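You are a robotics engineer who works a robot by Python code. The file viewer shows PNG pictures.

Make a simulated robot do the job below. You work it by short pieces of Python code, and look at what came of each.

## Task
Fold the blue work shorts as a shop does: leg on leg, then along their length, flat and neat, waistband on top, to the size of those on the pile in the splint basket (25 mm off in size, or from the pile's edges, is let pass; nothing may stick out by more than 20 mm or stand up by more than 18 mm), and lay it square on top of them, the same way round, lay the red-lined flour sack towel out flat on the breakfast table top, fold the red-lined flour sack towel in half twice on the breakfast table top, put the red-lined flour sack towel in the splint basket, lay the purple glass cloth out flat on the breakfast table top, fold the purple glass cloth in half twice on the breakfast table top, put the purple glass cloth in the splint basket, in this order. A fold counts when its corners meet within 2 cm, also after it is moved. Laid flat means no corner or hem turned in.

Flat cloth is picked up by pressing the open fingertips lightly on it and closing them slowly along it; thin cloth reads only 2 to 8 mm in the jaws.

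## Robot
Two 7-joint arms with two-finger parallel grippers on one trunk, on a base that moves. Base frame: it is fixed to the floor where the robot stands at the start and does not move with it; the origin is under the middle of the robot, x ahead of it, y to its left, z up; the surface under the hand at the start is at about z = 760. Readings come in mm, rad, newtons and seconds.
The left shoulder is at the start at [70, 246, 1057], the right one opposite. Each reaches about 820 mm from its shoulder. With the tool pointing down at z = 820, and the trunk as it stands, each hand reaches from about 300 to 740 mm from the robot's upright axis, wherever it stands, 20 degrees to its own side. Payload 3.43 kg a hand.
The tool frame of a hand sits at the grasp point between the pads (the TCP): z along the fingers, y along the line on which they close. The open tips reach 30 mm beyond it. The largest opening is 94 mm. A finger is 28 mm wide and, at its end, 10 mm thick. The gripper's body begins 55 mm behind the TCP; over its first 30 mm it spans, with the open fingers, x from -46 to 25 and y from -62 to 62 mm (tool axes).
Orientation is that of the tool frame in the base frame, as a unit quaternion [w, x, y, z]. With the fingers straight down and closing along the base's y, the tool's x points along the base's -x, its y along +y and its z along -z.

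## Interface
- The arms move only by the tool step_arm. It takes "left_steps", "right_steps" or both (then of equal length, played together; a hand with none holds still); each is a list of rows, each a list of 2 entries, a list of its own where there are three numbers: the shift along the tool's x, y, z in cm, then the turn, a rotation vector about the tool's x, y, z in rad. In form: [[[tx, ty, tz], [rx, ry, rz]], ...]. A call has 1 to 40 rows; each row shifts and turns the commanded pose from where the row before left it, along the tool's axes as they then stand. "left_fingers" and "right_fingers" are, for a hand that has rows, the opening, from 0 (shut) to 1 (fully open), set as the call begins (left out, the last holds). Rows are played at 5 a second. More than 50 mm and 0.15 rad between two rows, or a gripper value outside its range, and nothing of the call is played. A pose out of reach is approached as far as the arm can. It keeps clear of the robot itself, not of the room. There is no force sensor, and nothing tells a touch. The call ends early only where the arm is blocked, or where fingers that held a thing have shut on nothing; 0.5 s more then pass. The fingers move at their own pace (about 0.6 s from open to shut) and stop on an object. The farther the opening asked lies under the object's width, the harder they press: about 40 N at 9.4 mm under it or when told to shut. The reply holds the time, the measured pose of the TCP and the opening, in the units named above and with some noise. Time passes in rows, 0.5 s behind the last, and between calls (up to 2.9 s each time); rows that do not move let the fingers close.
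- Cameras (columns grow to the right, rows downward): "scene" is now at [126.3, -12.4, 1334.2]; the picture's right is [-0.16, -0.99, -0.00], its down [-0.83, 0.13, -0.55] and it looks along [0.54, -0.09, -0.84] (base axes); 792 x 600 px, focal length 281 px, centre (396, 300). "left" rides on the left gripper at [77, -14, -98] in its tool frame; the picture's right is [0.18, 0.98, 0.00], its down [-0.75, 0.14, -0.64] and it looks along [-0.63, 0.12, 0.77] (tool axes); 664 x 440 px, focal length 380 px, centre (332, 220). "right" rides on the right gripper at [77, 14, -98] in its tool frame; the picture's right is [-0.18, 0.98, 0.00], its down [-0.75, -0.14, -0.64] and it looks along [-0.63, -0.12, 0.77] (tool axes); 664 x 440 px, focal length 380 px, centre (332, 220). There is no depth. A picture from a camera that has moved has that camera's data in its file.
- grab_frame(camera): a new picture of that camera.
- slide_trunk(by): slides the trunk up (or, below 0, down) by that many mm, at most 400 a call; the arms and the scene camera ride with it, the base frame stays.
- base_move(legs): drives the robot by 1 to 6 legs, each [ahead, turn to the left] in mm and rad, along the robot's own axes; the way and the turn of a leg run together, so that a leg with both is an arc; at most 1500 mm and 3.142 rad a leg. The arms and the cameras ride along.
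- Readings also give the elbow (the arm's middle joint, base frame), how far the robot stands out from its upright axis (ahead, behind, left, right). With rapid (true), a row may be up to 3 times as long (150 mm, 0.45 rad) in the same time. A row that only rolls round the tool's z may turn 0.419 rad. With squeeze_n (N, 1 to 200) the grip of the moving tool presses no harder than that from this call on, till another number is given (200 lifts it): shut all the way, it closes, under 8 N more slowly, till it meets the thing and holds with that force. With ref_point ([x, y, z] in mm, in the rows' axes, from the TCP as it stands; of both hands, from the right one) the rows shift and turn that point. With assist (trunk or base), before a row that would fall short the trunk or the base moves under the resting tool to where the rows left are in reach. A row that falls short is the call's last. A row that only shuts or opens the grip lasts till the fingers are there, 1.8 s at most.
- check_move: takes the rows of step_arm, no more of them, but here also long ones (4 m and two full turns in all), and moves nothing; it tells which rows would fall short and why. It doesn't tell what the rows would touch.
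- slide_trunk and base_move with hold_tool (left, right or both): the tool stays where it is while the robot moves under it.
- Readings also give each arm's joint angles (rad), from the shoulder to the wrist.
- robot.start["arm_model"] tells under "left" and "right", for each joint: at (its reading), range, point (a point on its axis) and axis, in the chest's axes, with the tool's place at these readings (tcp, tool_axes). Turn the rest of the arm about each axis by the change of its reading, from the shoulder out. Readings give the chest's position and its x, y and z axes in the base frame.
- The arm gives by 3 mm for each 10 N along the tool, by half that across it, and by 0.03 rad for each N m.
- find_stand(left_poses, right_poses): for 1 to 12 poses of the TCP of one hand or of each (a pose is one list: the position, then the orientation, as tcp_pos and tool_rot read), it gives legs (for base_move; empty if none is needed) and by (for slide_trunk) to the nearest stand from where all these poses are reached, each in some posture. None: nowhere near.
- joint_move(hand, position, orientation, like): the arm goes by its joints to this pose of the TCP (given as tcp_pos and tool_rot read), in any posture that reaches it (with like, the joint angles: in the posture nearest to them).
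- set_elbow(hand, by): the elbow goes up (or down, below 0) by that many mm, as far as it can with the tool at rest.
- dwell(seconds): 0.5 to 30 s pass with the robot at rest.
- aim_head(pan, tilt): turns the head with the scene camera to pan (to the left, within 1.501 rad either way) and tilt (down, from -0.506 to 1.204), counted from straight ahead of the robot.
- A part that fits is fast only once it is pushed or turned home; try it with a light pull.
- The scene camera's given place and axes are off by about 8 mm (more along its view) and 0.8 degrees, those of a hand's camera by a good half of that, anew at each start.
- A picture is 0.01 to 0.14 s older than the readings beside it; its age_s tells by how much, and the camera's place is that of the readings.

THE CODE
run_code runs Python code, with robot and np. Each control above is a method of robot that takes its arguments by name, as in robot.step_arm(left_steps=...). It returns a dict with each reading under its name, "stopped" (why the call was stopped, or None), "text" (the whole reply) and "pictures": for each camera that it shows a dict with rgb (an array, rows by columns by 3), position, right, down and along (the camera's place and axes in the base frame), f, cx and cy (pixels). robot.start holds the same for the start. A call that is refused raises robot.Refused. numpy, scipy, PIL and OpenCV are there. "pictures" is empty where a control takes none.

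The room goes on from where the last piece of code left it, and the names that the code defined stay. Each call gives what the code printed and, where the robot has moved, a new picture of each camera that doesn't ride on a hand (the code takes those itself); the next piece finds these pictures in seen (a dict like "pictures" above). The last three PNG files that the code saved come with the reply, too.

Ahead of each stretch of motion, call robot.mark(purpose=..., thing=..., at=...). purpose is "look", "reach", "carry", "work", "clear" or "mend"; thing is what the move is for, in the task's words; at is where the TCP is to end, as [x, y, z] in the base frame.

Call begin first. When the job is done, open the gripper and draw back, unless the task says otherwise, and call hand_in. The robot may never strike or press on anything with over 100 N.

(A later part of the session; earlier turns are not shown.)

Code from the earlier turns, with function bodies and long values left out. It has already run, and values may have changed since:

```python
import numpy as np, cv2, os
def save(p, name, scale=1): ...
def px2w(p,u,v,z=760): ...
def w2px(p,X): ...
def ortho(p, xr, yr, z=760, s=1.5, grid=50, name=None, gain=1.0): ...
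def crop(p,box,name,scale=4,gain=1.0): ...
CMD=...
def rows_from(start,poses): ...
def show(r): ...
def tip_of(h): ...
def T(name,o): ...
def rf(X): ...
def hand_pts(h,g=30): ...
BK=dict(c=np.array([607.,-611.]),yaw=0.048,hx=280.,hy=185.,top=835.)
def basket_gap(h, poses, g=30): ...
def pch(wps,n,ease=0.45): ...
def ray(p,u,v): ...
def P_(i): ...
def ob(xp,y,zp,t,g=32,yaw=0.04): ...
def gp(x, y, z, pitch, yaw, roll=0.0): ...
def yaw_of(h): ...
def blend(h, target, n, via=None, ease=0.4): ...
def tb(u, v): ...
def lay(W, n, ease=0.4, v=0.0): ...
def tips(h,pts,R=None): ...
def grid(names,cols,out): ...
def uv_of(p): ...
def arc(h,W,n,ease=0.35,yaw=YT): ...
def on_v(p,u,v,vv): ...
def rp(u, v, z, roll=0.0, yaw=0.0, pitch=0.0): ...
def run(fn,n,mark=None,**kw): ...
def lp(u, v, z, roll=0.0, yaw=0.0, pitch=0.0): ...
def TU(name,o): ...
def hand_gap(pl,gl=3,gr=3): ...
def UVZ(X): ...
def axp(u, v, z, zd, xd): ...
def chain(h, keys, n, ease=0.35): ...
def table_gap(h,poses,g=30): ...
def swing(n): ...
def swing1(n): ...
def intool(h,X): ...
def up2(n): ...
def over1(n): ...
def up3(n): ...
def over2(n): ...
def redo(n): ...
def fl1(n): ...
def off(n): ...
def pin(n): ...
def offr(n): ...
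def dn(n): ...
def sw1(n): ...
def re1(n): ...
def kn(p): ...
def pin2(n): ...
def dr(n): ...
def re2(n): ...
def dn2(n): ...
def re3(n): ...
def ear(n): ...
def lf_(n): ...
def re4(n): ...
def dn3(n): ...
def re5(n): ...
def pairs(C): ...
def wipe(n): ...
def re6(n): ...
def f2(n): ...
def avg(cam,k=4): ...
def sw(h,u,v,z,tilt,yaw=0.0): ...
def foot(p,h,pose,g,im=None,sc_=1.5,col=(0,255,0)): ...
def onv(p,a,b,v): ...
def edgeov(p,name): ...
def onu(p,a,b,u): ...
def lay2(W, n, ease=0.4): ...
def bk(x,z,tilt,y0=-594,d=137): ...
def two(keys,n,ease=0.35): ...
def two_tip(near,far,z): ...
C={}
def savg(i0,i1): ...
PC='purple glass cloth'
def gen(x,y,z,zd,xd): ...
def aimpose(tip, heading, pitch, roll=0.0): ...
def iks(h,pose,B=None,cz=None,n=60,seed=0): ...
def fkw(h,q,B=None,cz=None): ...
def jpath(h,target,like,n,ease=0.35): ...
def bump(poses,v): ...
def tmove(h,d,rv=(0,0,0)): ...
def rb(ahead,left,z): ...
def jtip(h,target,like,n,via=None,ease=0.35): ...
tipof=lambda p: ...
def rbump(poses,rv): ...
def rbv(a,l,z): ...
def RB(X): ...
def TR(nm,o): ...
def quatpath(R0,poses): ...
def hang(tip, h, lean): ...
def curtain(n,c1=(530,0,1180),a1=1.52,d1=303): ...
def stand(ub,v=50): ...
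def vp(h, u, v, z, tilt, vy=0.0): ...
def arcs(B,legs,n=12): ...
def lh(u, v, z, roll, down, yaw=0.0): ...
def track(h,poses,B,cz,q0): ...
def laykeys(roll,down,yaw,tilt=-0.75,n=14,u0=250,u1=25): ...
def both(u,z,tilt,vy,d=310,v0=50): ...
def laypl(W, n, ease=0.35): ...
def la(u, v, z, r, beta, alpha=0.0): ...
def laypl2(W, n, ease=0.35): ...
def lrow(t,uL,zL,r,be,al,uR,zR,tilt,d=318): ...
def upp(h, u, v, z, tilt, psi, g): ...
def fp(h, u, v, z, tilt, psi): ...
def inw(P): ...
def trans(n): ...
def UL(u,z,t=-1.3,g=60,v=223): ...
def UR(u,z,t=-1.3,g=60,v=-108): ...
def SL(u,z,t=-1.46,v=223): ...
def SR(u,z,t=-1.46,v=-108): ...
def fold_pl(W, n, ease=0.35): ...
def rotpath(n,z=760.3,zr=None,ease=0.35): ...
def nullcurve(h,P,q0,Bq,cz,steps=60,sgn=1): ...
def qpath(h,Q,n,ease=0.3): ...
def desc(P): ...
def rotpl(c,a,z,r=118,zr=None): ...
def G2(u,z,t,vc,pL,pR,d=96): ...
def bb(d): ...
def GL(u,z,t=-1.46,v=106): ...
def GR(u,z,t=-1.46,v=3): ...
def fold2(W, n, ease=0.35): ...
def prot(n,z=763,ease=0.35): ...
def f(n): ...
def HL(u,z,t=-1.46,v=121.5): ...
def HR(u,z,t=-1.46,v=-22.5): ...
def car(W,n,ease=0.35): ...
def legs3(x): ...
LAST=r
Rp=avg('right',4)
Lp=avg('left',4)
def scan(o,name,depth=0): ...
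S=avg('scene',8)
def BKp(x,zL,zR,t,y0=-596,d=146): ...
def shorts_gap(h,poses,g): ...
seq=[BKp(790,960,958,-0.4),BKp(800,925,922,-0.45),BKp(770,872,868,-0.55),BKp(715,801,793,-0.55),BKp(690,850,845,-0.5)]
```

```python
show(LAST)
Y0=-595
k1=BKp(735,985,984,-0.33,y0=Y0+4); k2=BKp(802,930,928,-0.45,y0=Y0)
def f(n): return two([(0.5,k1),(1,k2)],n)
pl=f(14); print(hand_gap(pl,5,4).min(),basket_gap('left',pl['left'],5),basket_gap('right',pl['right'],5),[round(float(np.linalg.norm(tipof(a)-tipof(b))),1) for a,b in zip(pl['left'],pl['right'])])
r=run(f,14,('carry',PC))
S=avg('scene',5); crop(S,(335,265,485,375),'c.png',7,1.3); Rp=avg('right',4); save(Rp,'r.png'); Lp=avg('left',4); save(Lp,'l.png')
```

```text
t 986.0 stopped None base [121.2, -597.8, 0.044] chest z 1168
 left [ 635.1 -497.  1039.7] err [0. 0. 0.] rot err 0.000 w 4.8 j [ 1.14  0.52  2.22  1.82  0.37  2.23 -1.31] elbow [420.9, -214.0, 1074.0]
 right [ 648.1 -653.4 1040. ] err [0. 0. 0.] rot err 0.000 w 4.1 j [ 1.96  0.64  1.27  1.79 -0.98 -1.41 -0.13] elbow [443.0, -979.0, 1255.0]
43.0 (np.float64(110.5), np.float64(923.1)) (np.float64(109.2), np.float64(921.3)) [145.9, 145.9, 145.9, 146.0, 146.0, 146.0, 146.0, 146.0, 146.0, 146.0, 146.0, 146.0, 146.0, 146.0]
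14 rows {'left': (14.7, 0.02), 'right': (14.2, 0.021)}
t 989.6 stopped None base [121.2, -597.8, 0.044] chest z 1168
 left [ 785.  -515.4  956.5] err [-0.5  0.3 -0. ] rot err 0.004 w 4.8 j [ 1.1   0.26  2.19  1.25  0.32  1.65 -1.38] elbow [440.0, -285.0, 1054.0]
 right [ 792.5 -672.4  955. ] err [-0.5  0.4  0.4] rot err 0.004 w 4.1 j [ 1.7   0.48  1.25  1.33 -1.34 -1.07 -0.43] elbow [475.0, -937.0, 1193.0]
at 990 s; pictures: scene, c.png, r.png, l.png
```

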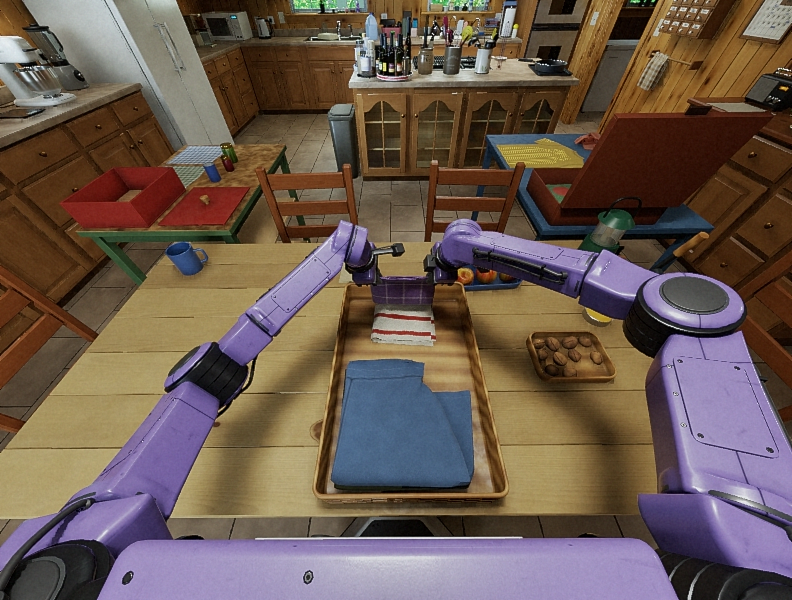

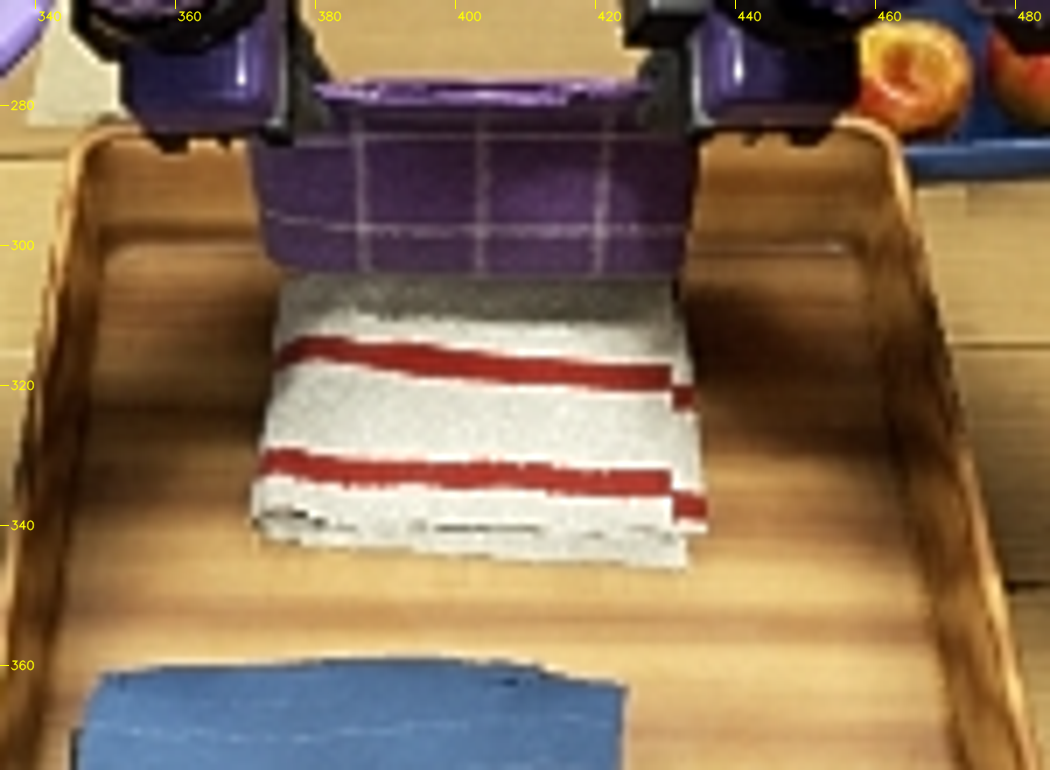

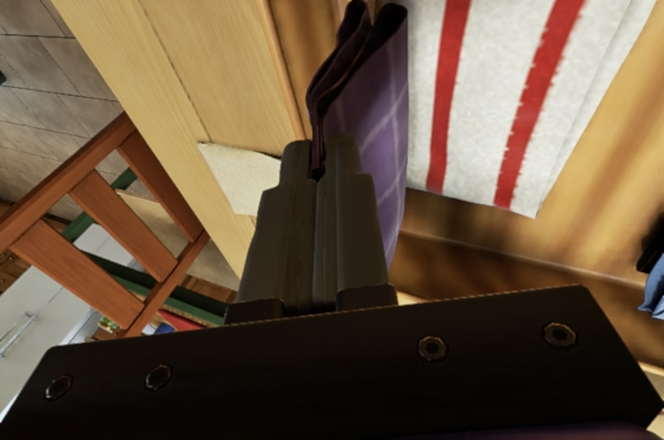

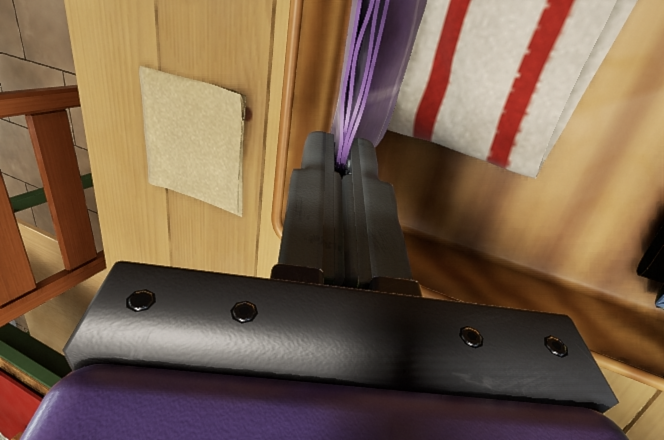

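```python
show(LAST)
X=T('near flap bottom right',[(Rp,397,4),(S,432.2,304.6)])
X=T('bottom left',[(Lp,378,143),(S,375,303)])
print([np.round(tip_of(h),1) for h in CMD])
for q in [(357,0),(397,4)]:
    d=ray(Rp,*q); o=np.array(Rp['position']); print(q,np.round(o+d*(-683-o[1])/d[1],1))
crop(Rp,(290,0,440,150),'r.png',6,3.0)
```

```text
t 989.6 stopped None base [121.2, -597.8, 0.044] chest z 1168
 left [ 785.  -515.4  956.5] err [-0.5  0.3 -0. ] rot err 0.004 w 4.8 j [ 1.1   0.26  2.19  1.25  0.32  1.65 -1.38] elbow [440.0, -285.0, 1054.0]
 right [ 792.5 -672.4  955. ] err [-0.5  0.4  0.4] rot err 0.004 w 4.1 j [ 1.7   0.48  1.25  1.33 -1.34 -1.07 -0.43] elbow [475.0, -937.0, 1193.0]
near flap bottom right [ 813.4 -679.1  814. ] [1.4 1.4]
bottom left [ 810.4 -502.3  816.6] [1.6 1.6]
[array([ 798.5, -521. ,  930. ]), array([ 805.5, -666.9,  928. ])]
(357, 0) [ 832.8 -683.   823.6]
(397, 4) [ 810.8 -683.   825.7]
at 990 s; pictures: r.png
```

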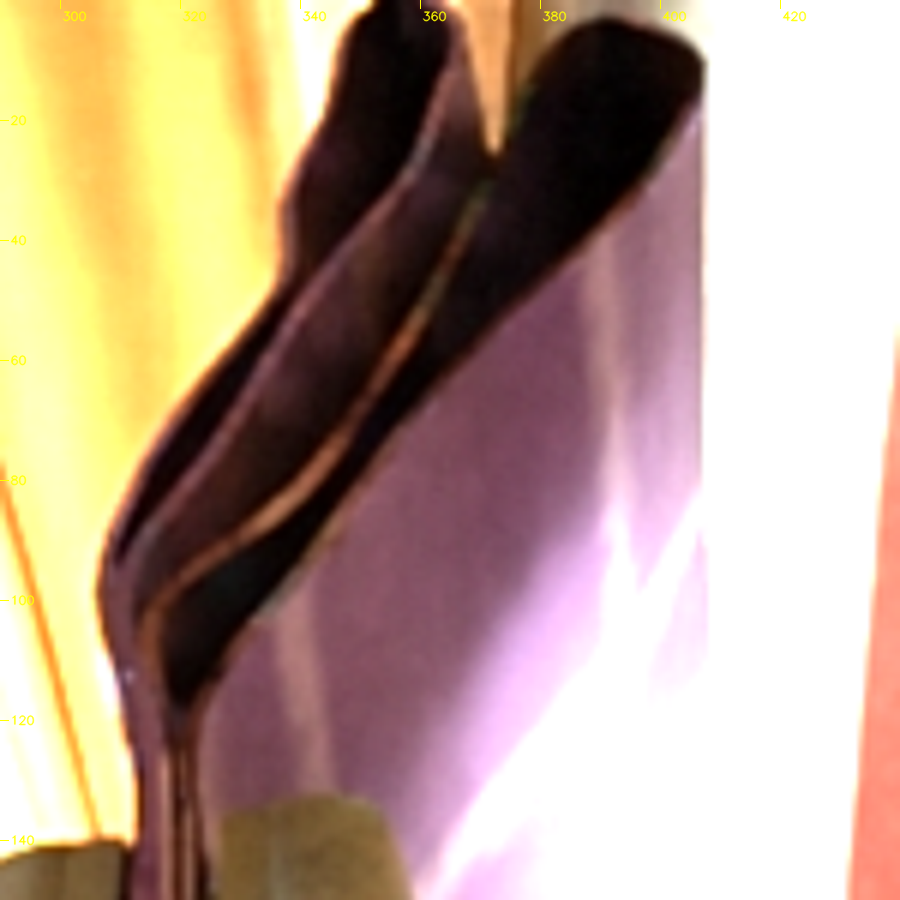

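```python
Y0=-597
def bkpl(W,n,ease=0.35):
    P=[BKp(*w,y0=Y0) for w in pch(W,n,ease)]; return {'left':[p[0] for p in P],'right':[p[1] for p in P]}
def f(n):
    a=two([(1,BKp(827,913,913,-0.38,y0=Y0))],4)
    b=bkpl([(0,827,913,913,-0.38),(0.24,802,900,901,-0.42),(0.46,781,891,892,-0.48),(0.72,761,875,875,-0.55),(1,744,852,850,-0.58)],n-5,0.25)
    return {h:a[h]+[a[h][-1]]+b[h] for h in a}
pl=f(17); print(basket_gap('left',pl['left'],5),basket_gap('right',pl['right'],5),shorts_gap('right',pl['right'],5))
r=run(f,17,('carry',PC))
S=avg('scene',5); crop(S,(335,265,485,375),'c.png',7,1.3); Rp=avg('right',4); save(Rp,'r.png'); Lp=avg('left',4); save(Lp,'l.png')
```

```text
(np.float64(50.0), np.float64(844.1)) (np.float64(62.9), np.float64(842.3)) 70.3
17 rows {'left': (10.4, 0.029), 'right': (10.4, 0.029)}
t 994.4 stopped None base [121.2, -597.8, 0.044] chest z 1167
 left [ 723.4 -520.8  876.7] err [-0.8 -0.2  0.1] rot err 0.003 w 4.4 j [ 0.82  0.4   2.14  1.59  0.13  1.47 -1.13] elbow [389.0, -248.0, 992.0]
 right [ 730.9 -677.5  875.3] err [-0.7  0.2  0.6] rot err 0.003 w 4.1 j [ 1.64  0.6   1.1   1.66 -1.9  -0.87 -0.02] elbow [462.0, -971.0, 1172.0]
at 995 s; pictures: scene, c.png, r.png, l.png
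```

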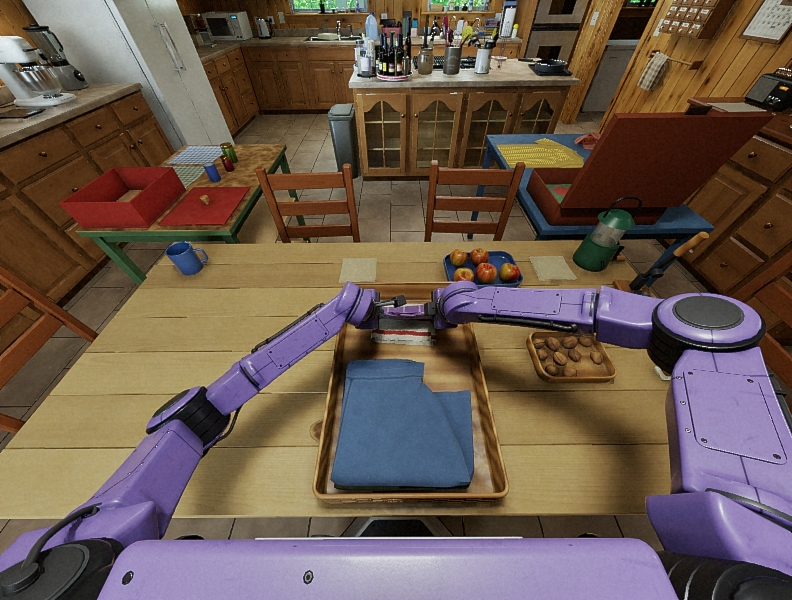

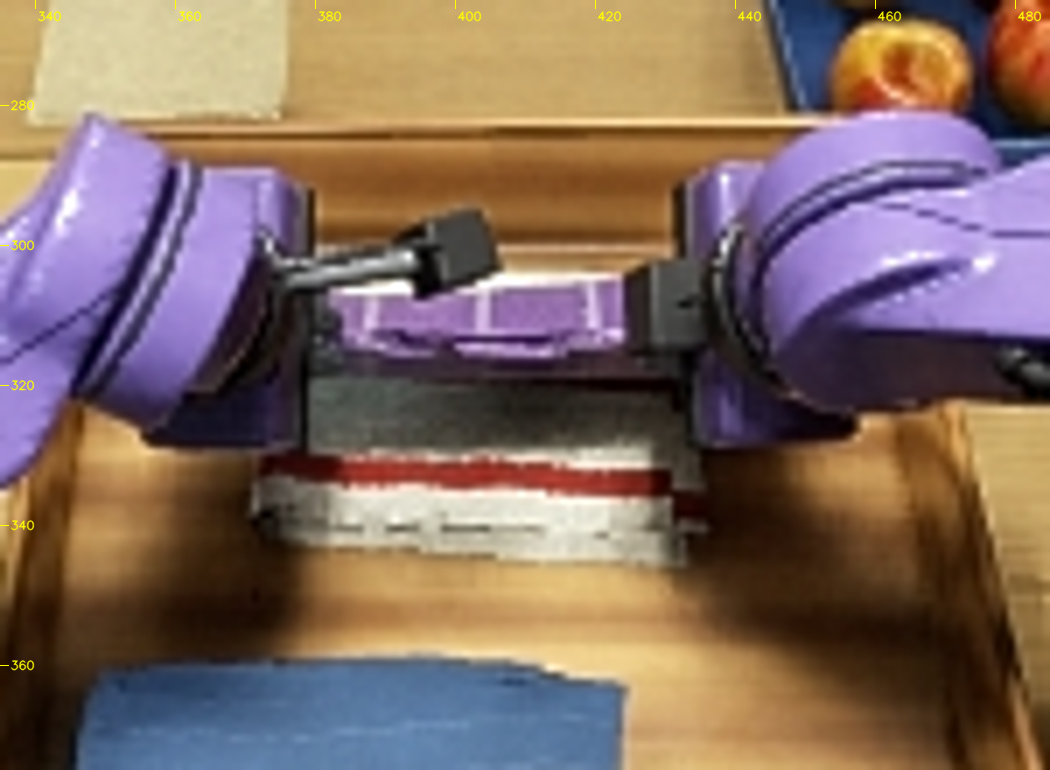

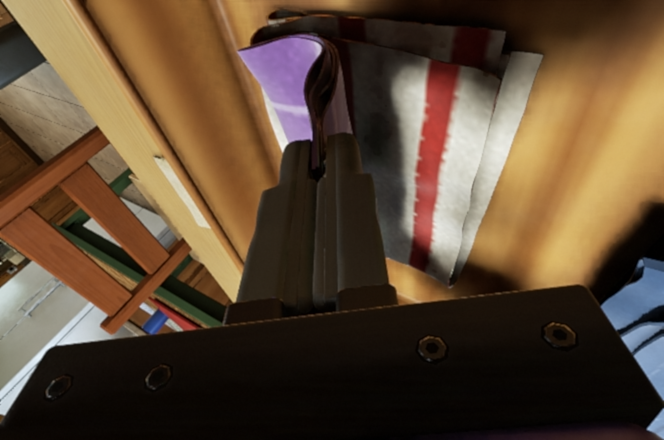

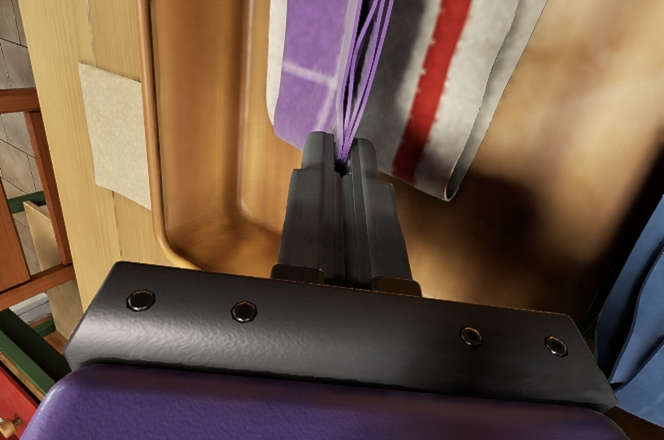

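```python
Rp=avg('right',8); R_mid=Rp; crop(Rp,(440,10,560,110),'r.png',8,2.0); crop(Rp,(220,0,380,130),'c.png',6,2.0)
for nm,q,z in (('T',(505,31),769.1),('B',(501,81),776.4),('Rb',(543,54),766.6),('Rt',(510,53),768.7)): print(nm,np.round(px2w(Rp,*q,z),1),'before',np.round(C[nm],1),np.round(w2px(Rp,C[nm])[0],1))
for z in (790,800): print('purple far',np.round(px2w(Rp,239,52,z),1),np.round(px2w(Lp,275,130,z),1),np.round(px2w(S,404,306.5,z),1))
```

```text
T [ 709.4 -691.2  769.1] before [ 708.8 -691.1  769.1] [506.5  31.4]
B [ 705.2 -674.2  776.4] before [ 705.3 -675.3  776.4] [501.2  78.6]
Rb [ 693.4 -683.   766.6] before [ 692.7 -682.6  766.6] [544.5  55.1]
Rt [ 705.5 -682.5  768.7] before [ 705.6 -681.1  768.7] [509.   56.1]
purple far [ 842.1 -671.4  790. ] [ 819.  -505.3  790. ] [ 820.8 -593.3  790. ]
purple far [ 830.7 -678.4  800. ] [ 811.5 -509.4  800. ] [ 812.4 -593.4  800. ]
at 995 s; pictures: r.png, c.png
```

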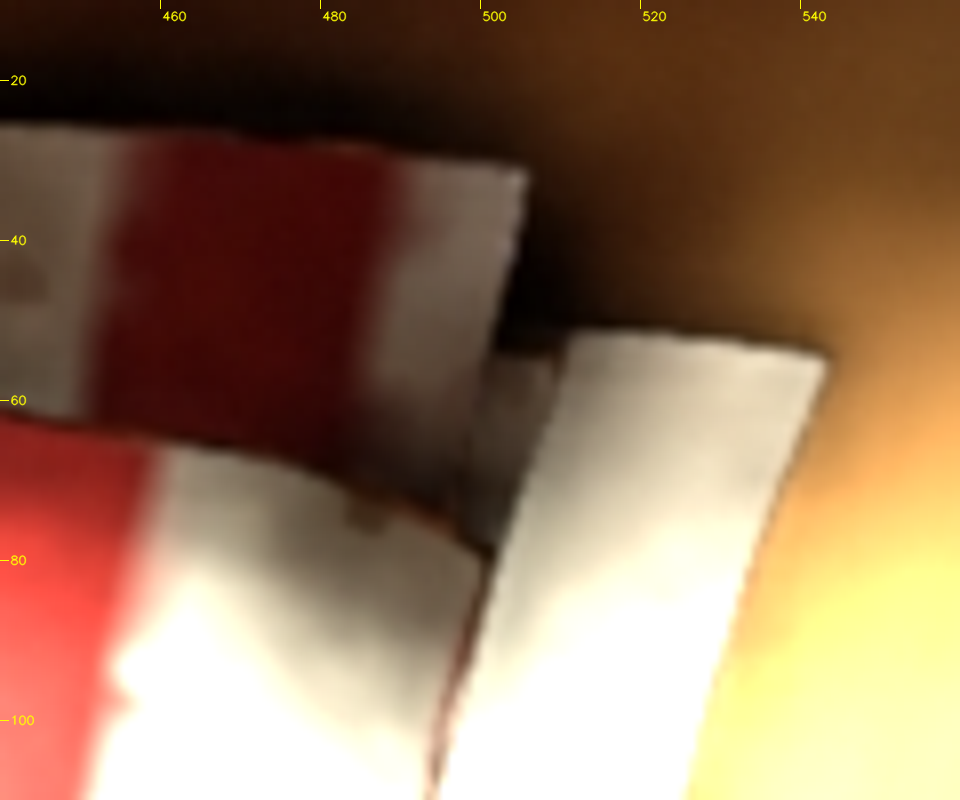

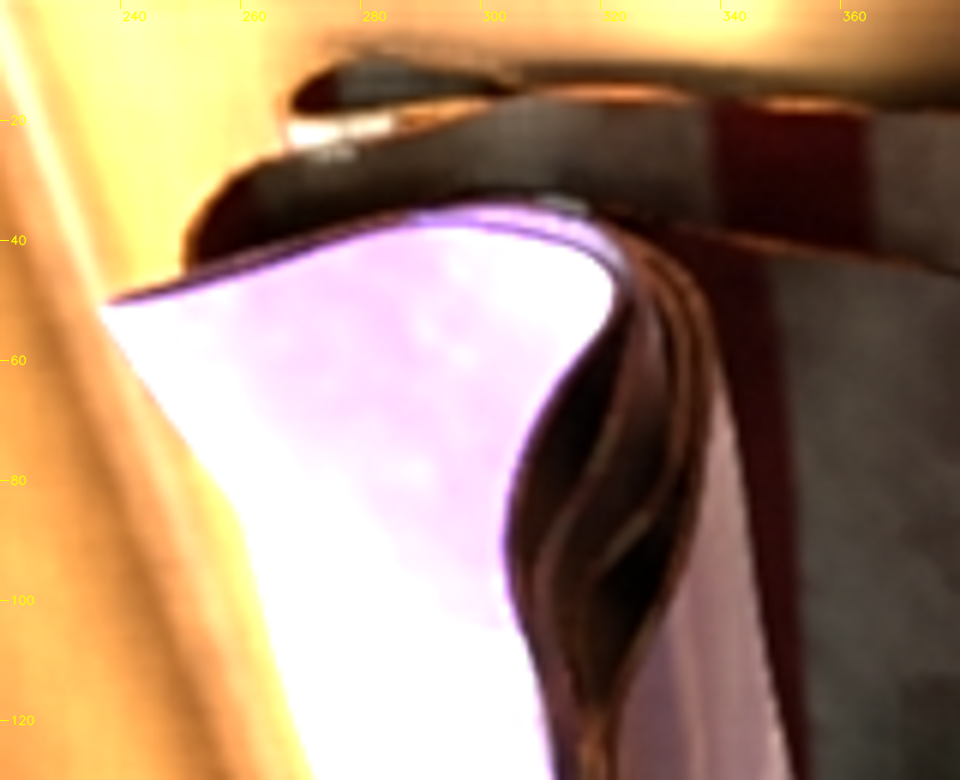

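```python
def ony(p,a,b,y):
    d=ray(p,a,b); o=np.array(p['position']); return o+d*(y-o[1])/d[1]
print([np.round(tip_of(h),1) for h in CMD])
for y in (-683,-680,-677):
    P=np.array([ony(Rp,*q,y) for q in [(312,138),(305,95),(312,68),(323,50),(318,40),(295,36),(265,44),(239,51)]])
    print(y,np.round(P[:,[0,2]]).tolist(),'length',round(np.linalg.norm(np.diff(P,axis=0),axis=1).sum(),1))
for y in (-500,-504):
    print('left far corner',np.round(ony(Lp,275,130,y),1))
```

```text
[array([ 740.5, -525.8,  852. ]), array([ 747.5, -671.6,  850. ])]
-683 [[753.0, 847.0], [771.0, 825.0], [780.0, 807.0], [783.0, 792.0], [791.0, 784.0], [805.0, 784.0], [815.0, 796.0], [824.0, 806.0]] length 117.2
-680 [[756.0, 844.0], [774.0, 822.0], [783.0, 803.0], [787.0, 787.0], [795.0, 779.0], [809.0, 779.0], [820.0, 791.0], [829.0, 801.0]] length 121.1
-677 [[758.0, 842.0], [777.0, 818.0], [786.0, 798.0], [790.0, 782.0], [798.0, 774.0], [813.0, 774.0], [824.0, 787.0], [834.0, 797.0]] length 125.1
left far corner [ 828.9 -500.   776.8]
left far corner [ 821.5 -504.   786.7]
at 995 s; pictures: none, as the robot has not moved
```

```python
W=[(0,744,852,850,-0.58),(0.55,724,823,820,-0.56),(1,711,801,795,-0.5)]
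pl=bkpl(W,9); print(basket_gap('left',pl['left'],19),basket_gap('right',pl['right'],19),shorts_gap('left',pl['left'],19),shorts_gap('right',pl['right'],19))
r=run(lambda n:bkpl(W,n),9,('carry',PC))
S=avg('scene',5); crop(S,(335,275,485,385),'c.png',7,1.3); Rp=avg('right',5); crop(Rp,(150,0,520,230),'r.png',3,2.0); Lp=avg('left',4); save(Lp,'l.png')
```

```text
(np.float64(34.9), np.float64(790.3)) (np.float64(14.1), np.float64(784.5)) 20.9 19.0
9 rows {'left': (7.9, 0.017), 'right': (8.3, 0.017)}
t 997.4 stopped None base [121.2, -597.8, 0.044] chest z 1170
 left [ 692.7 -522.3  827.4] err [-0.5 -0.2  0.6] rot err 0.004 w 4.4 j [ 0.73  0.42  2.12  1.6   0.13  1.44 -1.11] elbow [370.1, -245.0, 975.0]
 right [ 700.4 -678.9  821.1] err [-0.3  0.3  0.2] rot err 0.006 w 4.1 j [ 1.54  0.6   1.08  1.66 -1.95 -0.85  0.02] elbow [462.0, -969.0, 1149.0]
at 997 s; pictures: scene, c.png, r.png, l.png
```

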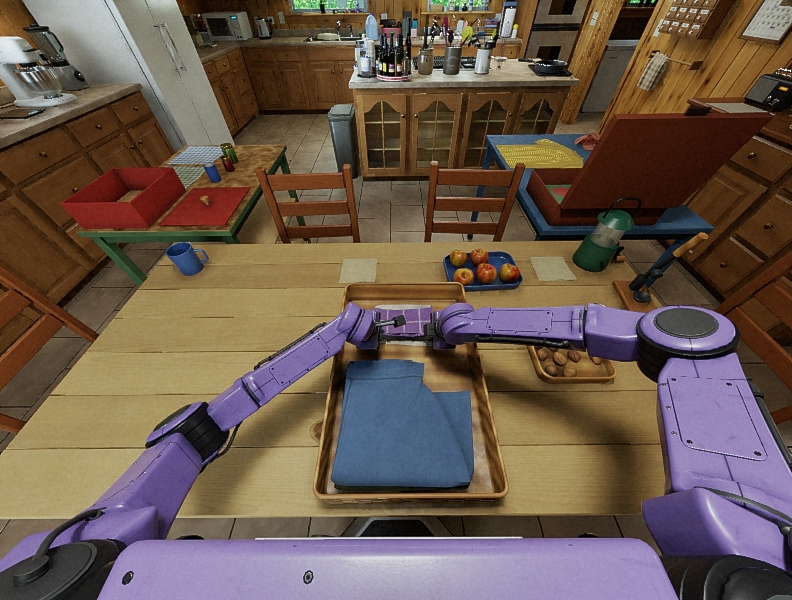

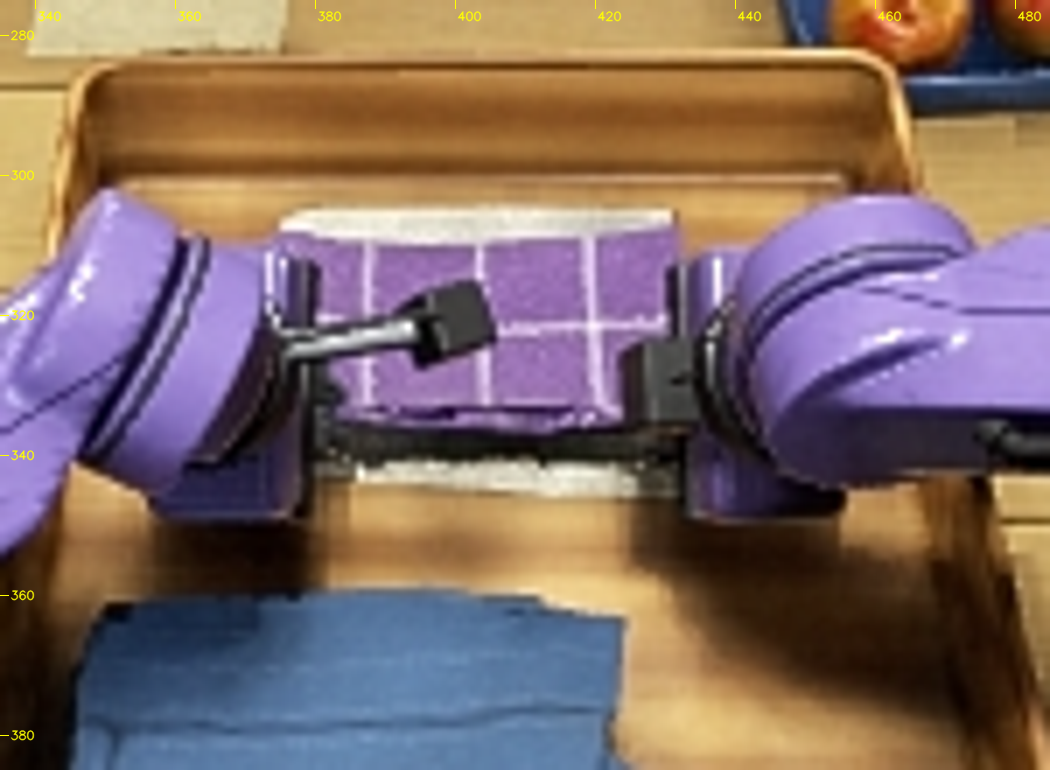

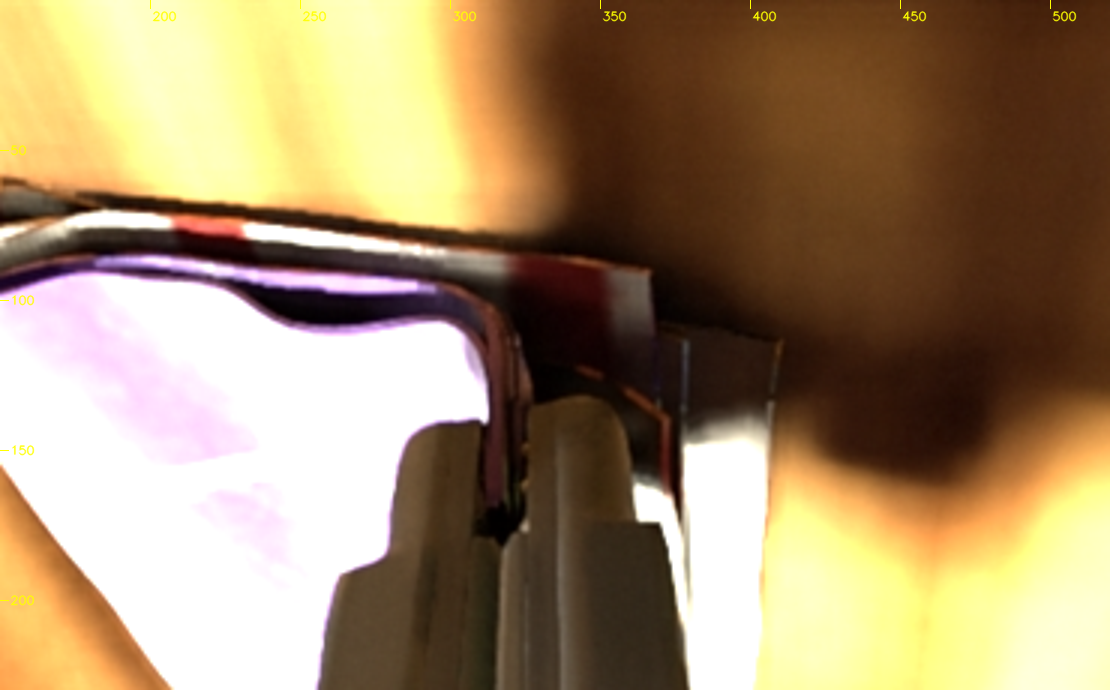

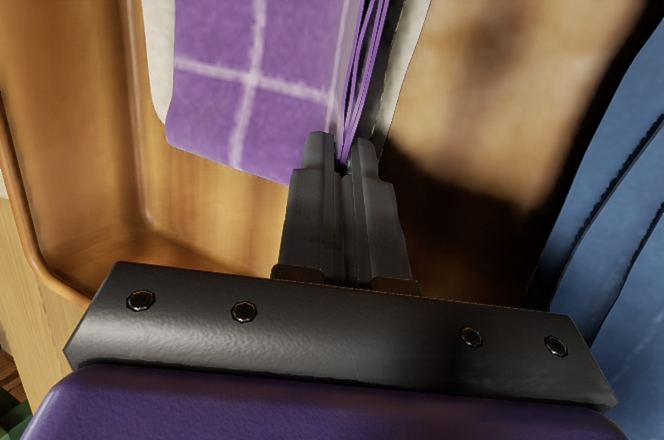

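```python
for nm,q,z in (('T',(367,90),769.1),('B',(373,138),776.4),('Rb',(410.5,113.5),766.6),('Rt',(378,113),768.7)): print(nm,np.round(px2w(Rp,*q,z),1),'before',np.round(C[nm],1))
def f(n):
    p=two([(0.45,BKp(697,818,812,-0.52,y0=Y0,d=153)),(1,BKp(684,848,842,-0.45,y0=Y0,d=166))],n-2)
    return {h:[CMD[h]]*2+p[h] for h in p}
pl=f(9); print(basket_gap('left',pl['left'],19),basket_gap('right',pl['right'],19),shorts_gap('left',pl['left'],19),shorts_gap('right',pl['right'],19))
r=run(f,9,('clear',PC),lf=0.2,rf=0.2)
S=avg('scene',6); crop(S,(335,275,485,385),'c.png',7,1.3); Rp=avg('right',8); save(Rp,'r.png'); Lp=avg('left',4); save(Lp,'l.png')
```

```text
T [ 707.8 -692.2  769.1] before [ 708.8 -691.1  769.1]
B [ 703.1 -676.8  776.4] before [ 705.3 -675.3  776.4]
Rb [ 691.8 -683.5  766.6] before [ 692.7 -682.6  766.6]
Rt [ 704.  -682.6  768.7] before [ 705.6 -681.1  768.7]
(np.float64(34.4), np.float64(790.3)) (np.float64(14.1), np.float64(784.5)) 20.9 19.0
9 rows {'left': (9.7, 0.021), 'right': (9.7, 0.021)}
t 1000.1 stopped None base [121.2, -597.8, 0.044] chest z 1168
 left [ 666.2 -512.8  874.5] err [-0.8  0.6 -0. ] rot err 0.006 w 18.4 j [ 0.78  0.5   2.13  1.77  0.18  1.63 -1.13] elbow [374.0, -222.0, 990.0]
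 right [ 674.3 -690.2  868.6] err [-1.1  0.2 -0. ] rot err 0.006 w 19.0 j [ 1.67  0.7   1.09  1.83 -1.79 -0.96  0.  ] elbow [448.0, -995.0, 1177.0]
at 1000 s; pictures: scene, c.png, r.png, l.png
```

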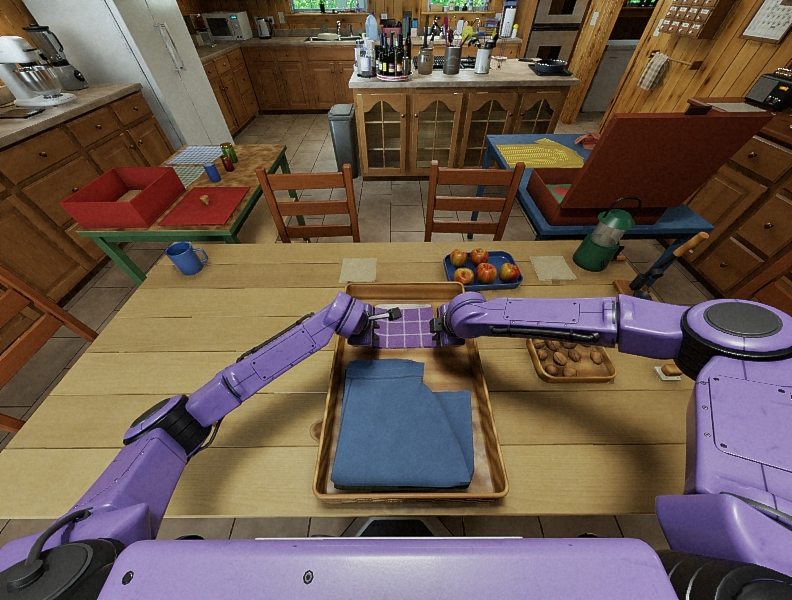

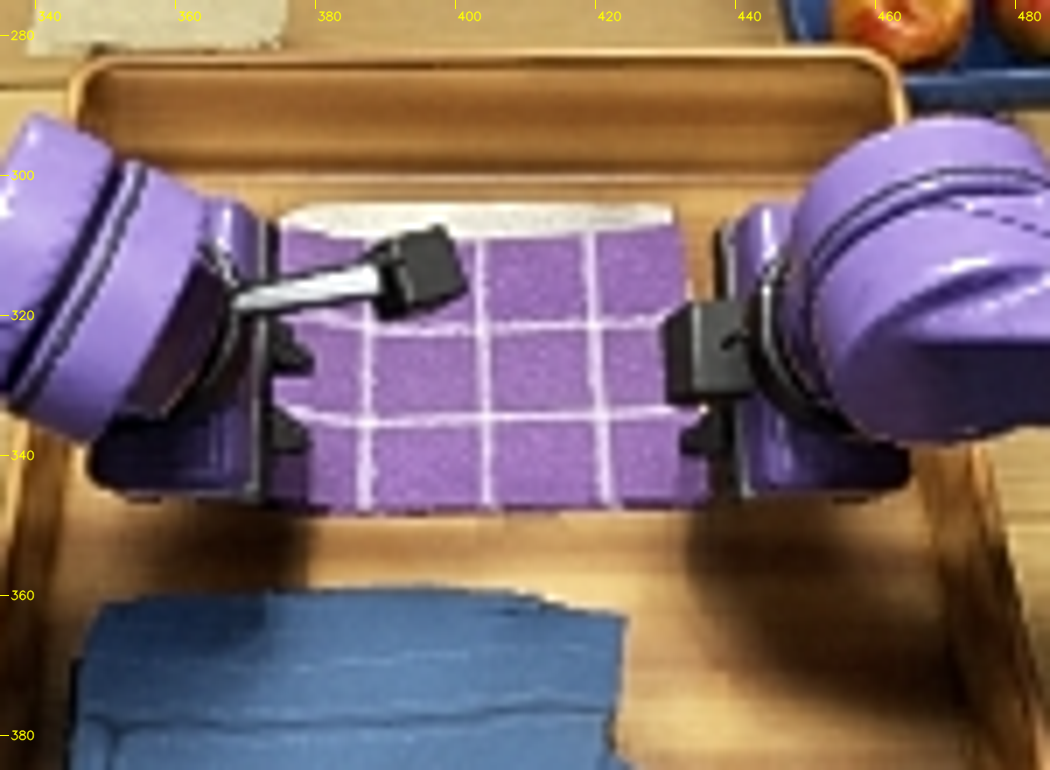

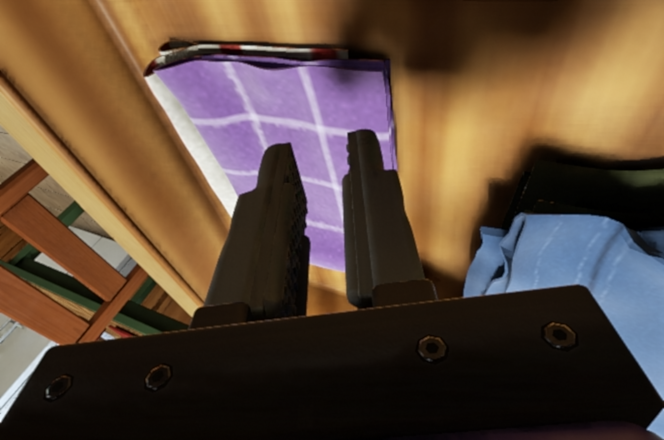

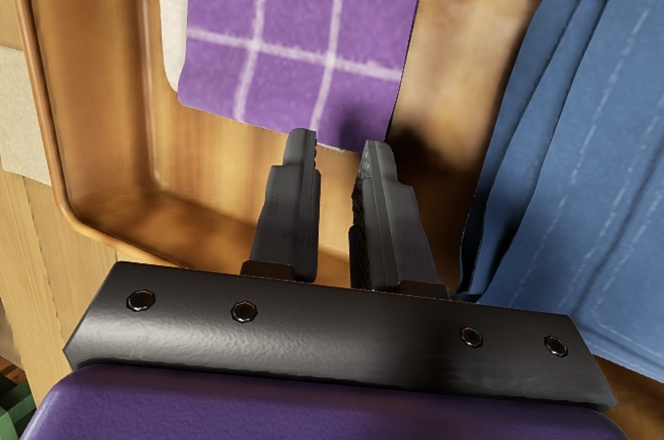

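```python
Rp=avg('right',16); crop(Rp,(315,30,415,110),'r.png',10,4.0); crop(Rp,(130,20,420,200),'c.png',4,2.0); R_end=Rp
S=avg('scene',12); crop(S,(415,325,450,356),'s.png',24,1.6); S_end=S
```

```text
at 1000 s; pictures: r.png, c.png, s.png
```

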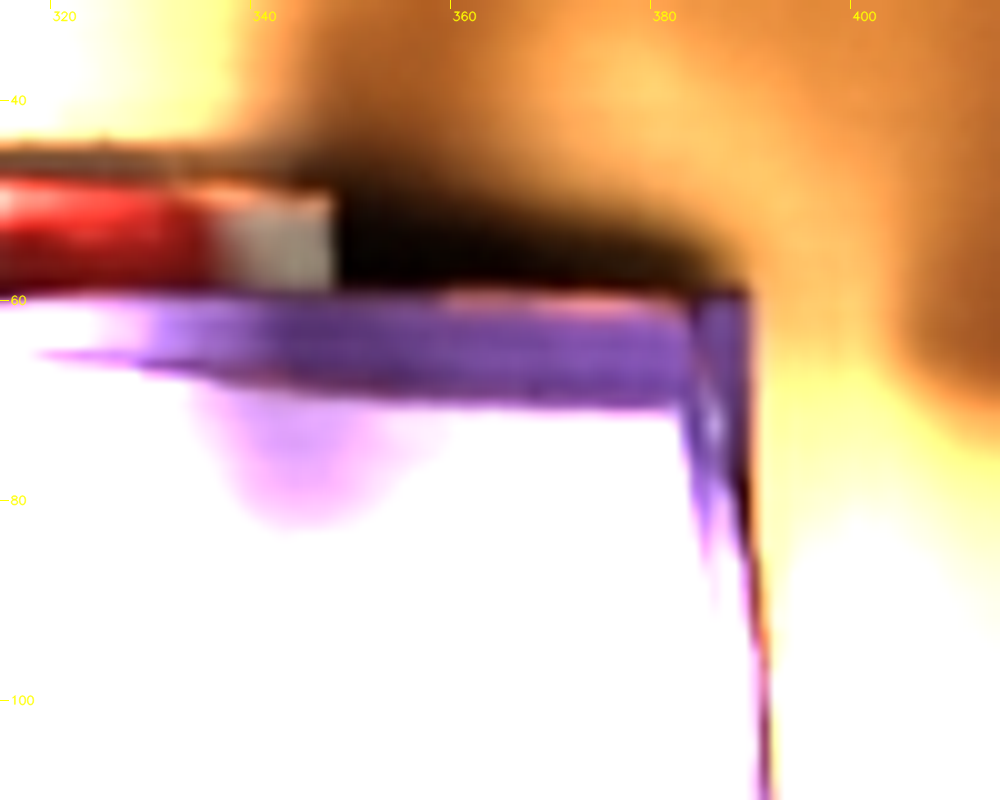

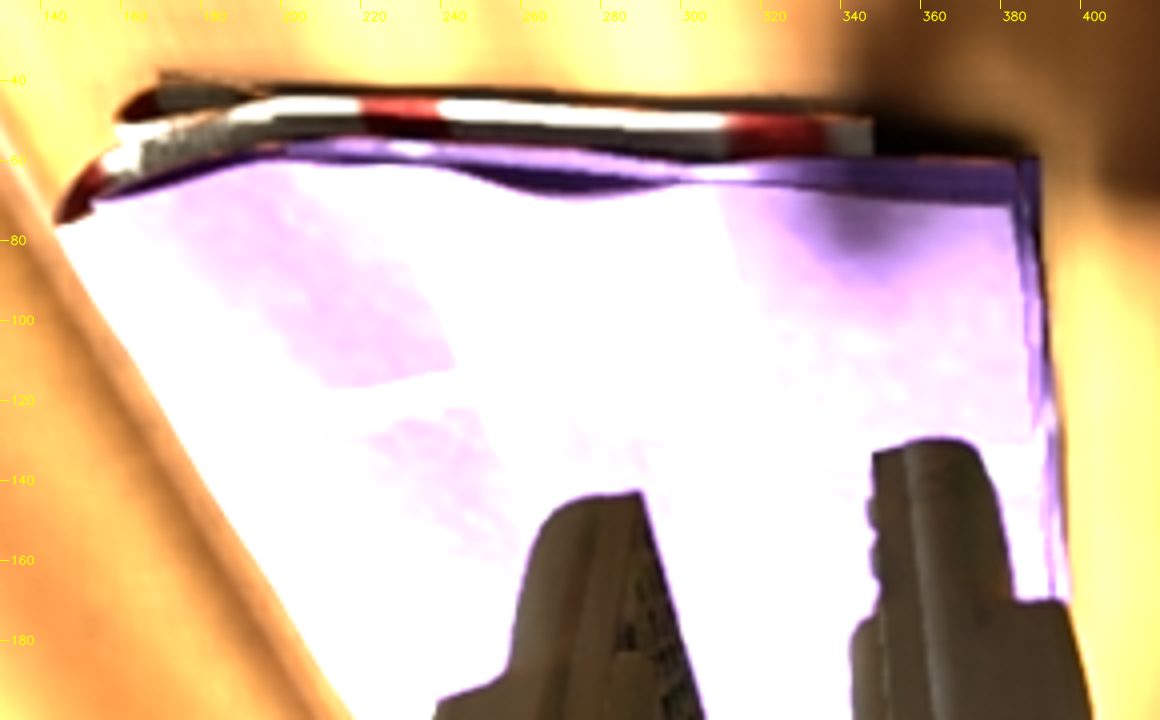

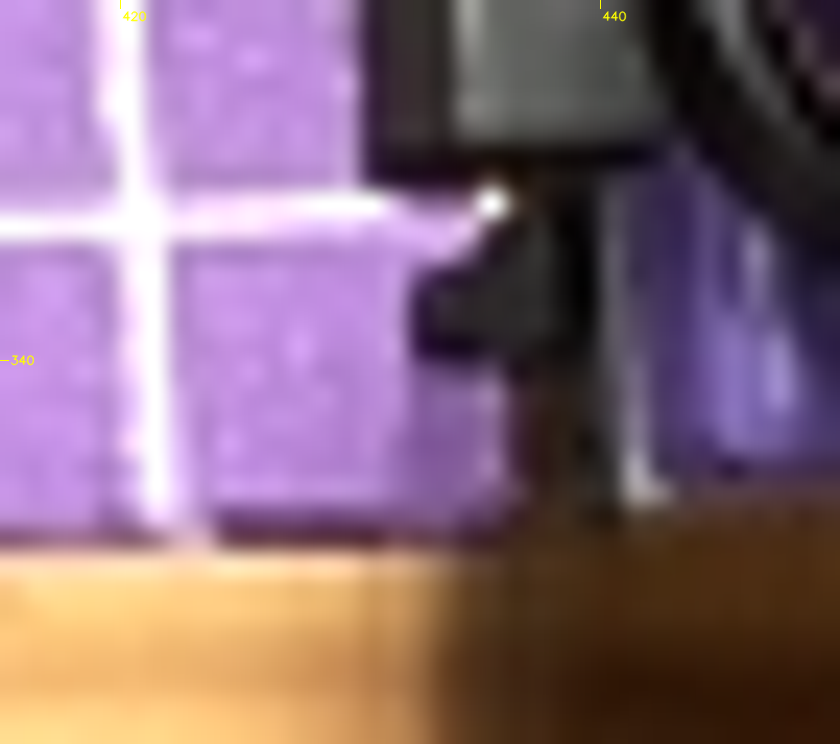

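```python
a=T('purple top',[(Rp,383,70.5),(S,436.2,345.3)]); b=T('purple low',[(Rp,390,59.5),(S,436,347.8)]); c=T('purple mid',[(Rp,383,60),(S,436.2,346.3)])
print('spread',[round(float(np.linalg.norm(p-q)),1) for p,q in ((a,b),(a,c),(b,c))])
for nm,q in (('top',(383,70.5)),('mid',(383,60)),('low',(390,59.5))): print(nm,np.round(ony(Rp,*q,-687),1))
print('red T',np.round(px2w(Rp,348,50,769.1),1),np.round(px2w(Rp,348,50,768),1),'before',np.round(C['T'],1))
for nm in ('Rb','Rt','B'): print(nm,np.round(w2px(Rp,C[nm])[0],1))
print('red far ribs',np.round(ony(Rp,143,76,-680),1),np.round(ony(Rp,160,50,-686),1))
```

```text
purple top [ 687.1 -689.5  779.9] [0.7 0.7]
purple low [ 686.3 -689.6  769.4] [0.3 0.3]
purple mid [ 689.3 -690.2  771.9] [0.1 0.1]
spread [10.5, 8.3, 4.0]
top [ 688.1 -687.   775.2]
mid [ 691.2 -687.   766.3]
low [ 688.  -687.   765.2]
red T [ 707.9 -691.9  769.1] [ 708.4 -691.3  768. ] before [ 708.8 -691.1  769.1]
Rb [380.   68.5]
Rt [354.4  70.7]
B [350.2  89.6]
red far ribs [ 825.6 -680.   797.2] [ 824.7 -686.   778.7]
at 1000 s; pictures: none, as the robot has not moved
```

```python
k1=BKp(660,910,908,-0.45,y0=Y0,d=230); k2=BKp(590,985,985,-0.45,y0=Y0,d=430)
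def f(n): return two([(0.42,k1),(1,k2)],n)
pl=f(13); print(basket_gap('left',pl['left'],56),basket_gap('right',pl['right'],56),shorts_gap('left',pl['left'],56),shorts_gap('right',pl['right'],56))
r=run(f,13,('clear',PC),lf=0.6,rf=0.6)
S=avg('scene',10); crop(S,(300,270,520,515),'c.png',4,1.2); ortho(S,(290,920),(-830,-390),z=805,s=1.8,name='o.png',gain=1.2)
```

```text
(np.float64(55.1), np.float64(838.4)) (np.float64(70.6), np.float64(833.3)) 26.7 29.3
13 rows {'left': (21.4, 0.0), 'right': (21.5, 0.0)}
t 1003.3 stopped None base [121.2, -597.8, 0.044] chest z 1168
 left [ 565.7 -385.9 1011.3] err [-1.   0.1 -0.2] rot err 0.004 w 56.4 j [ 1.04  1.18  2.16  2.33  0.7   1.66 -1.06] elbow [292.0, -84.0, 1115.0]
 right [ 586.5 -826.1 1012.1] err [-1.3  0.7  0.5] rot err 0.004 w 56.1 j [ 2.06  1.4   1.11  2.33 -1.39 -1.32 -0.29] elbow [287.0, -1117.0, 1192.0]
at 1003 s; pictures: scene, c.png, o.png
```

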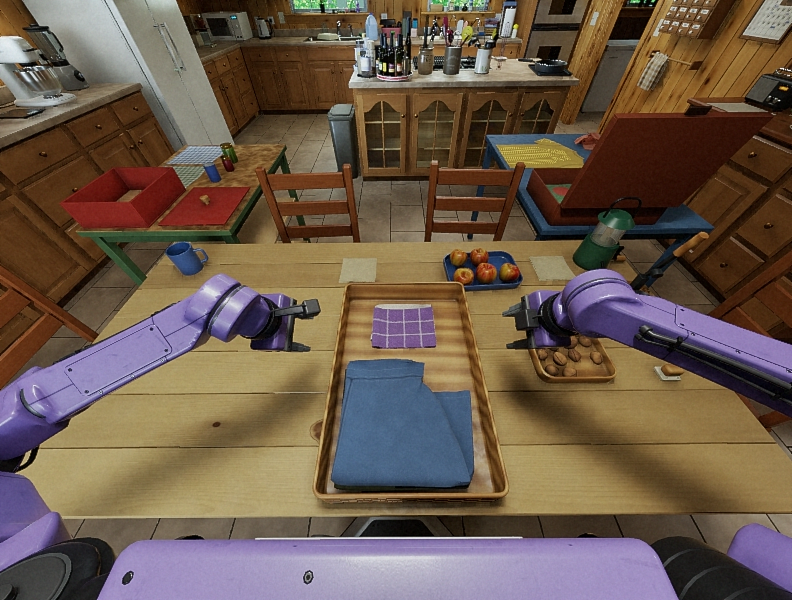

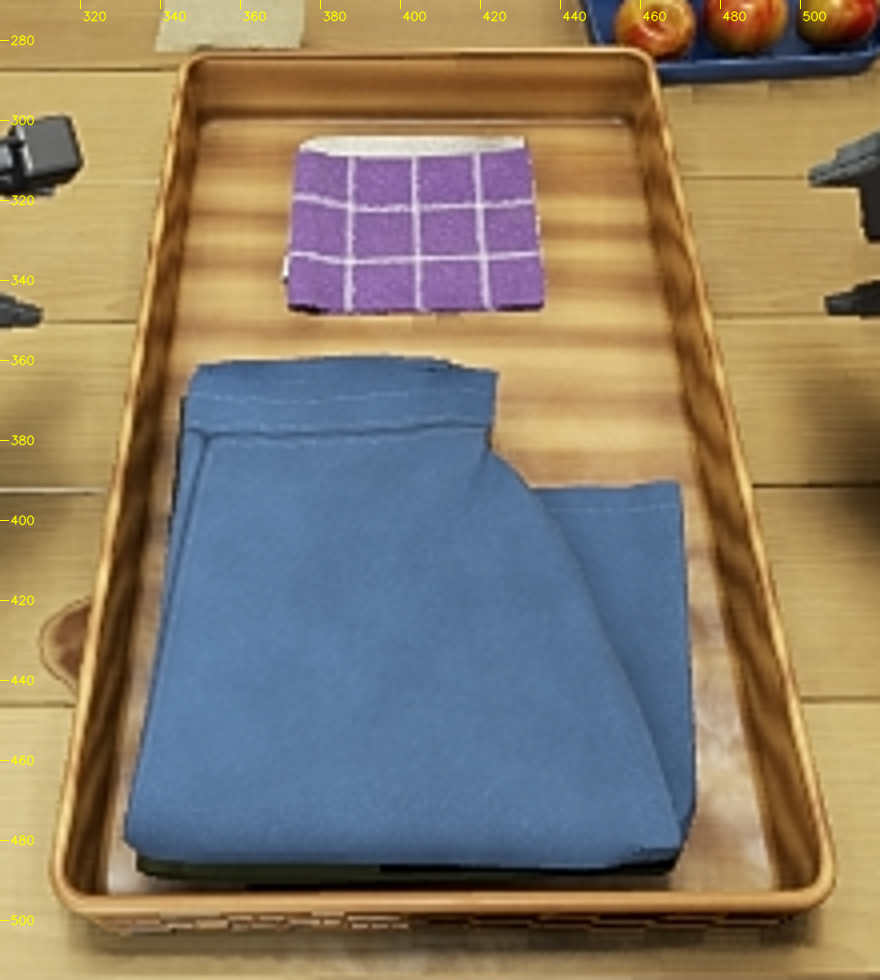

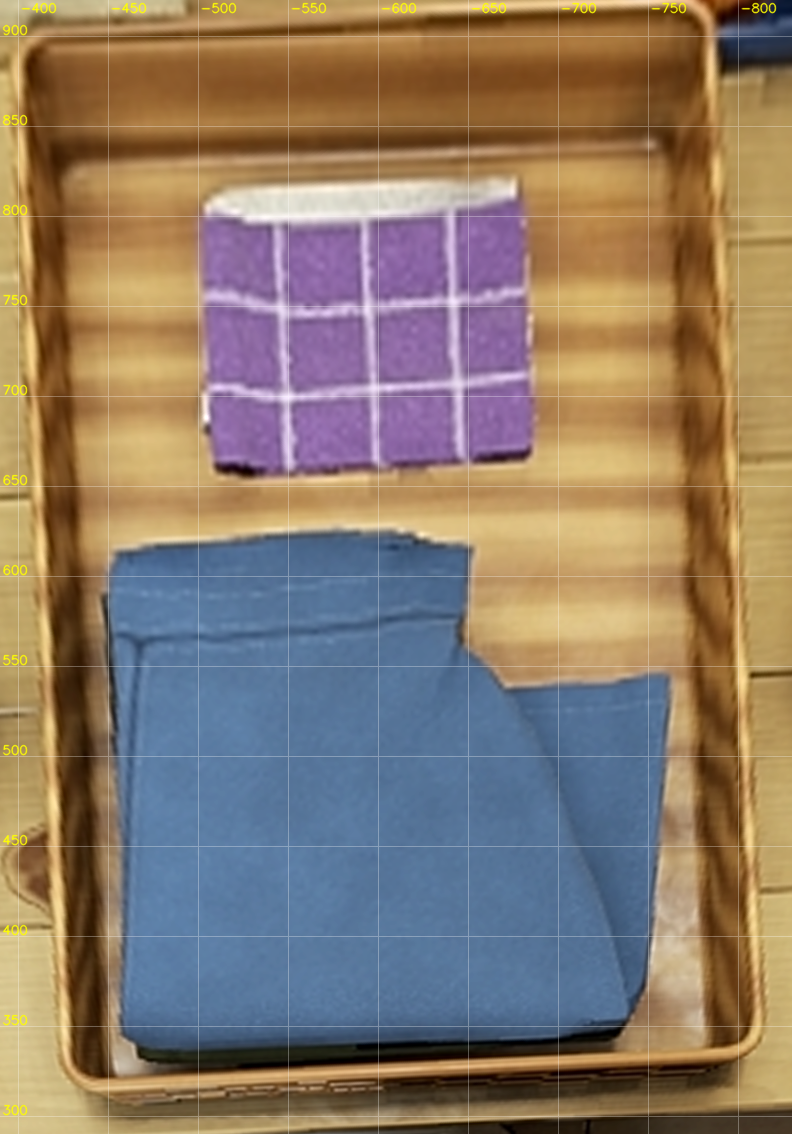

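Request:
hand_in()

```text
Handed in.
```

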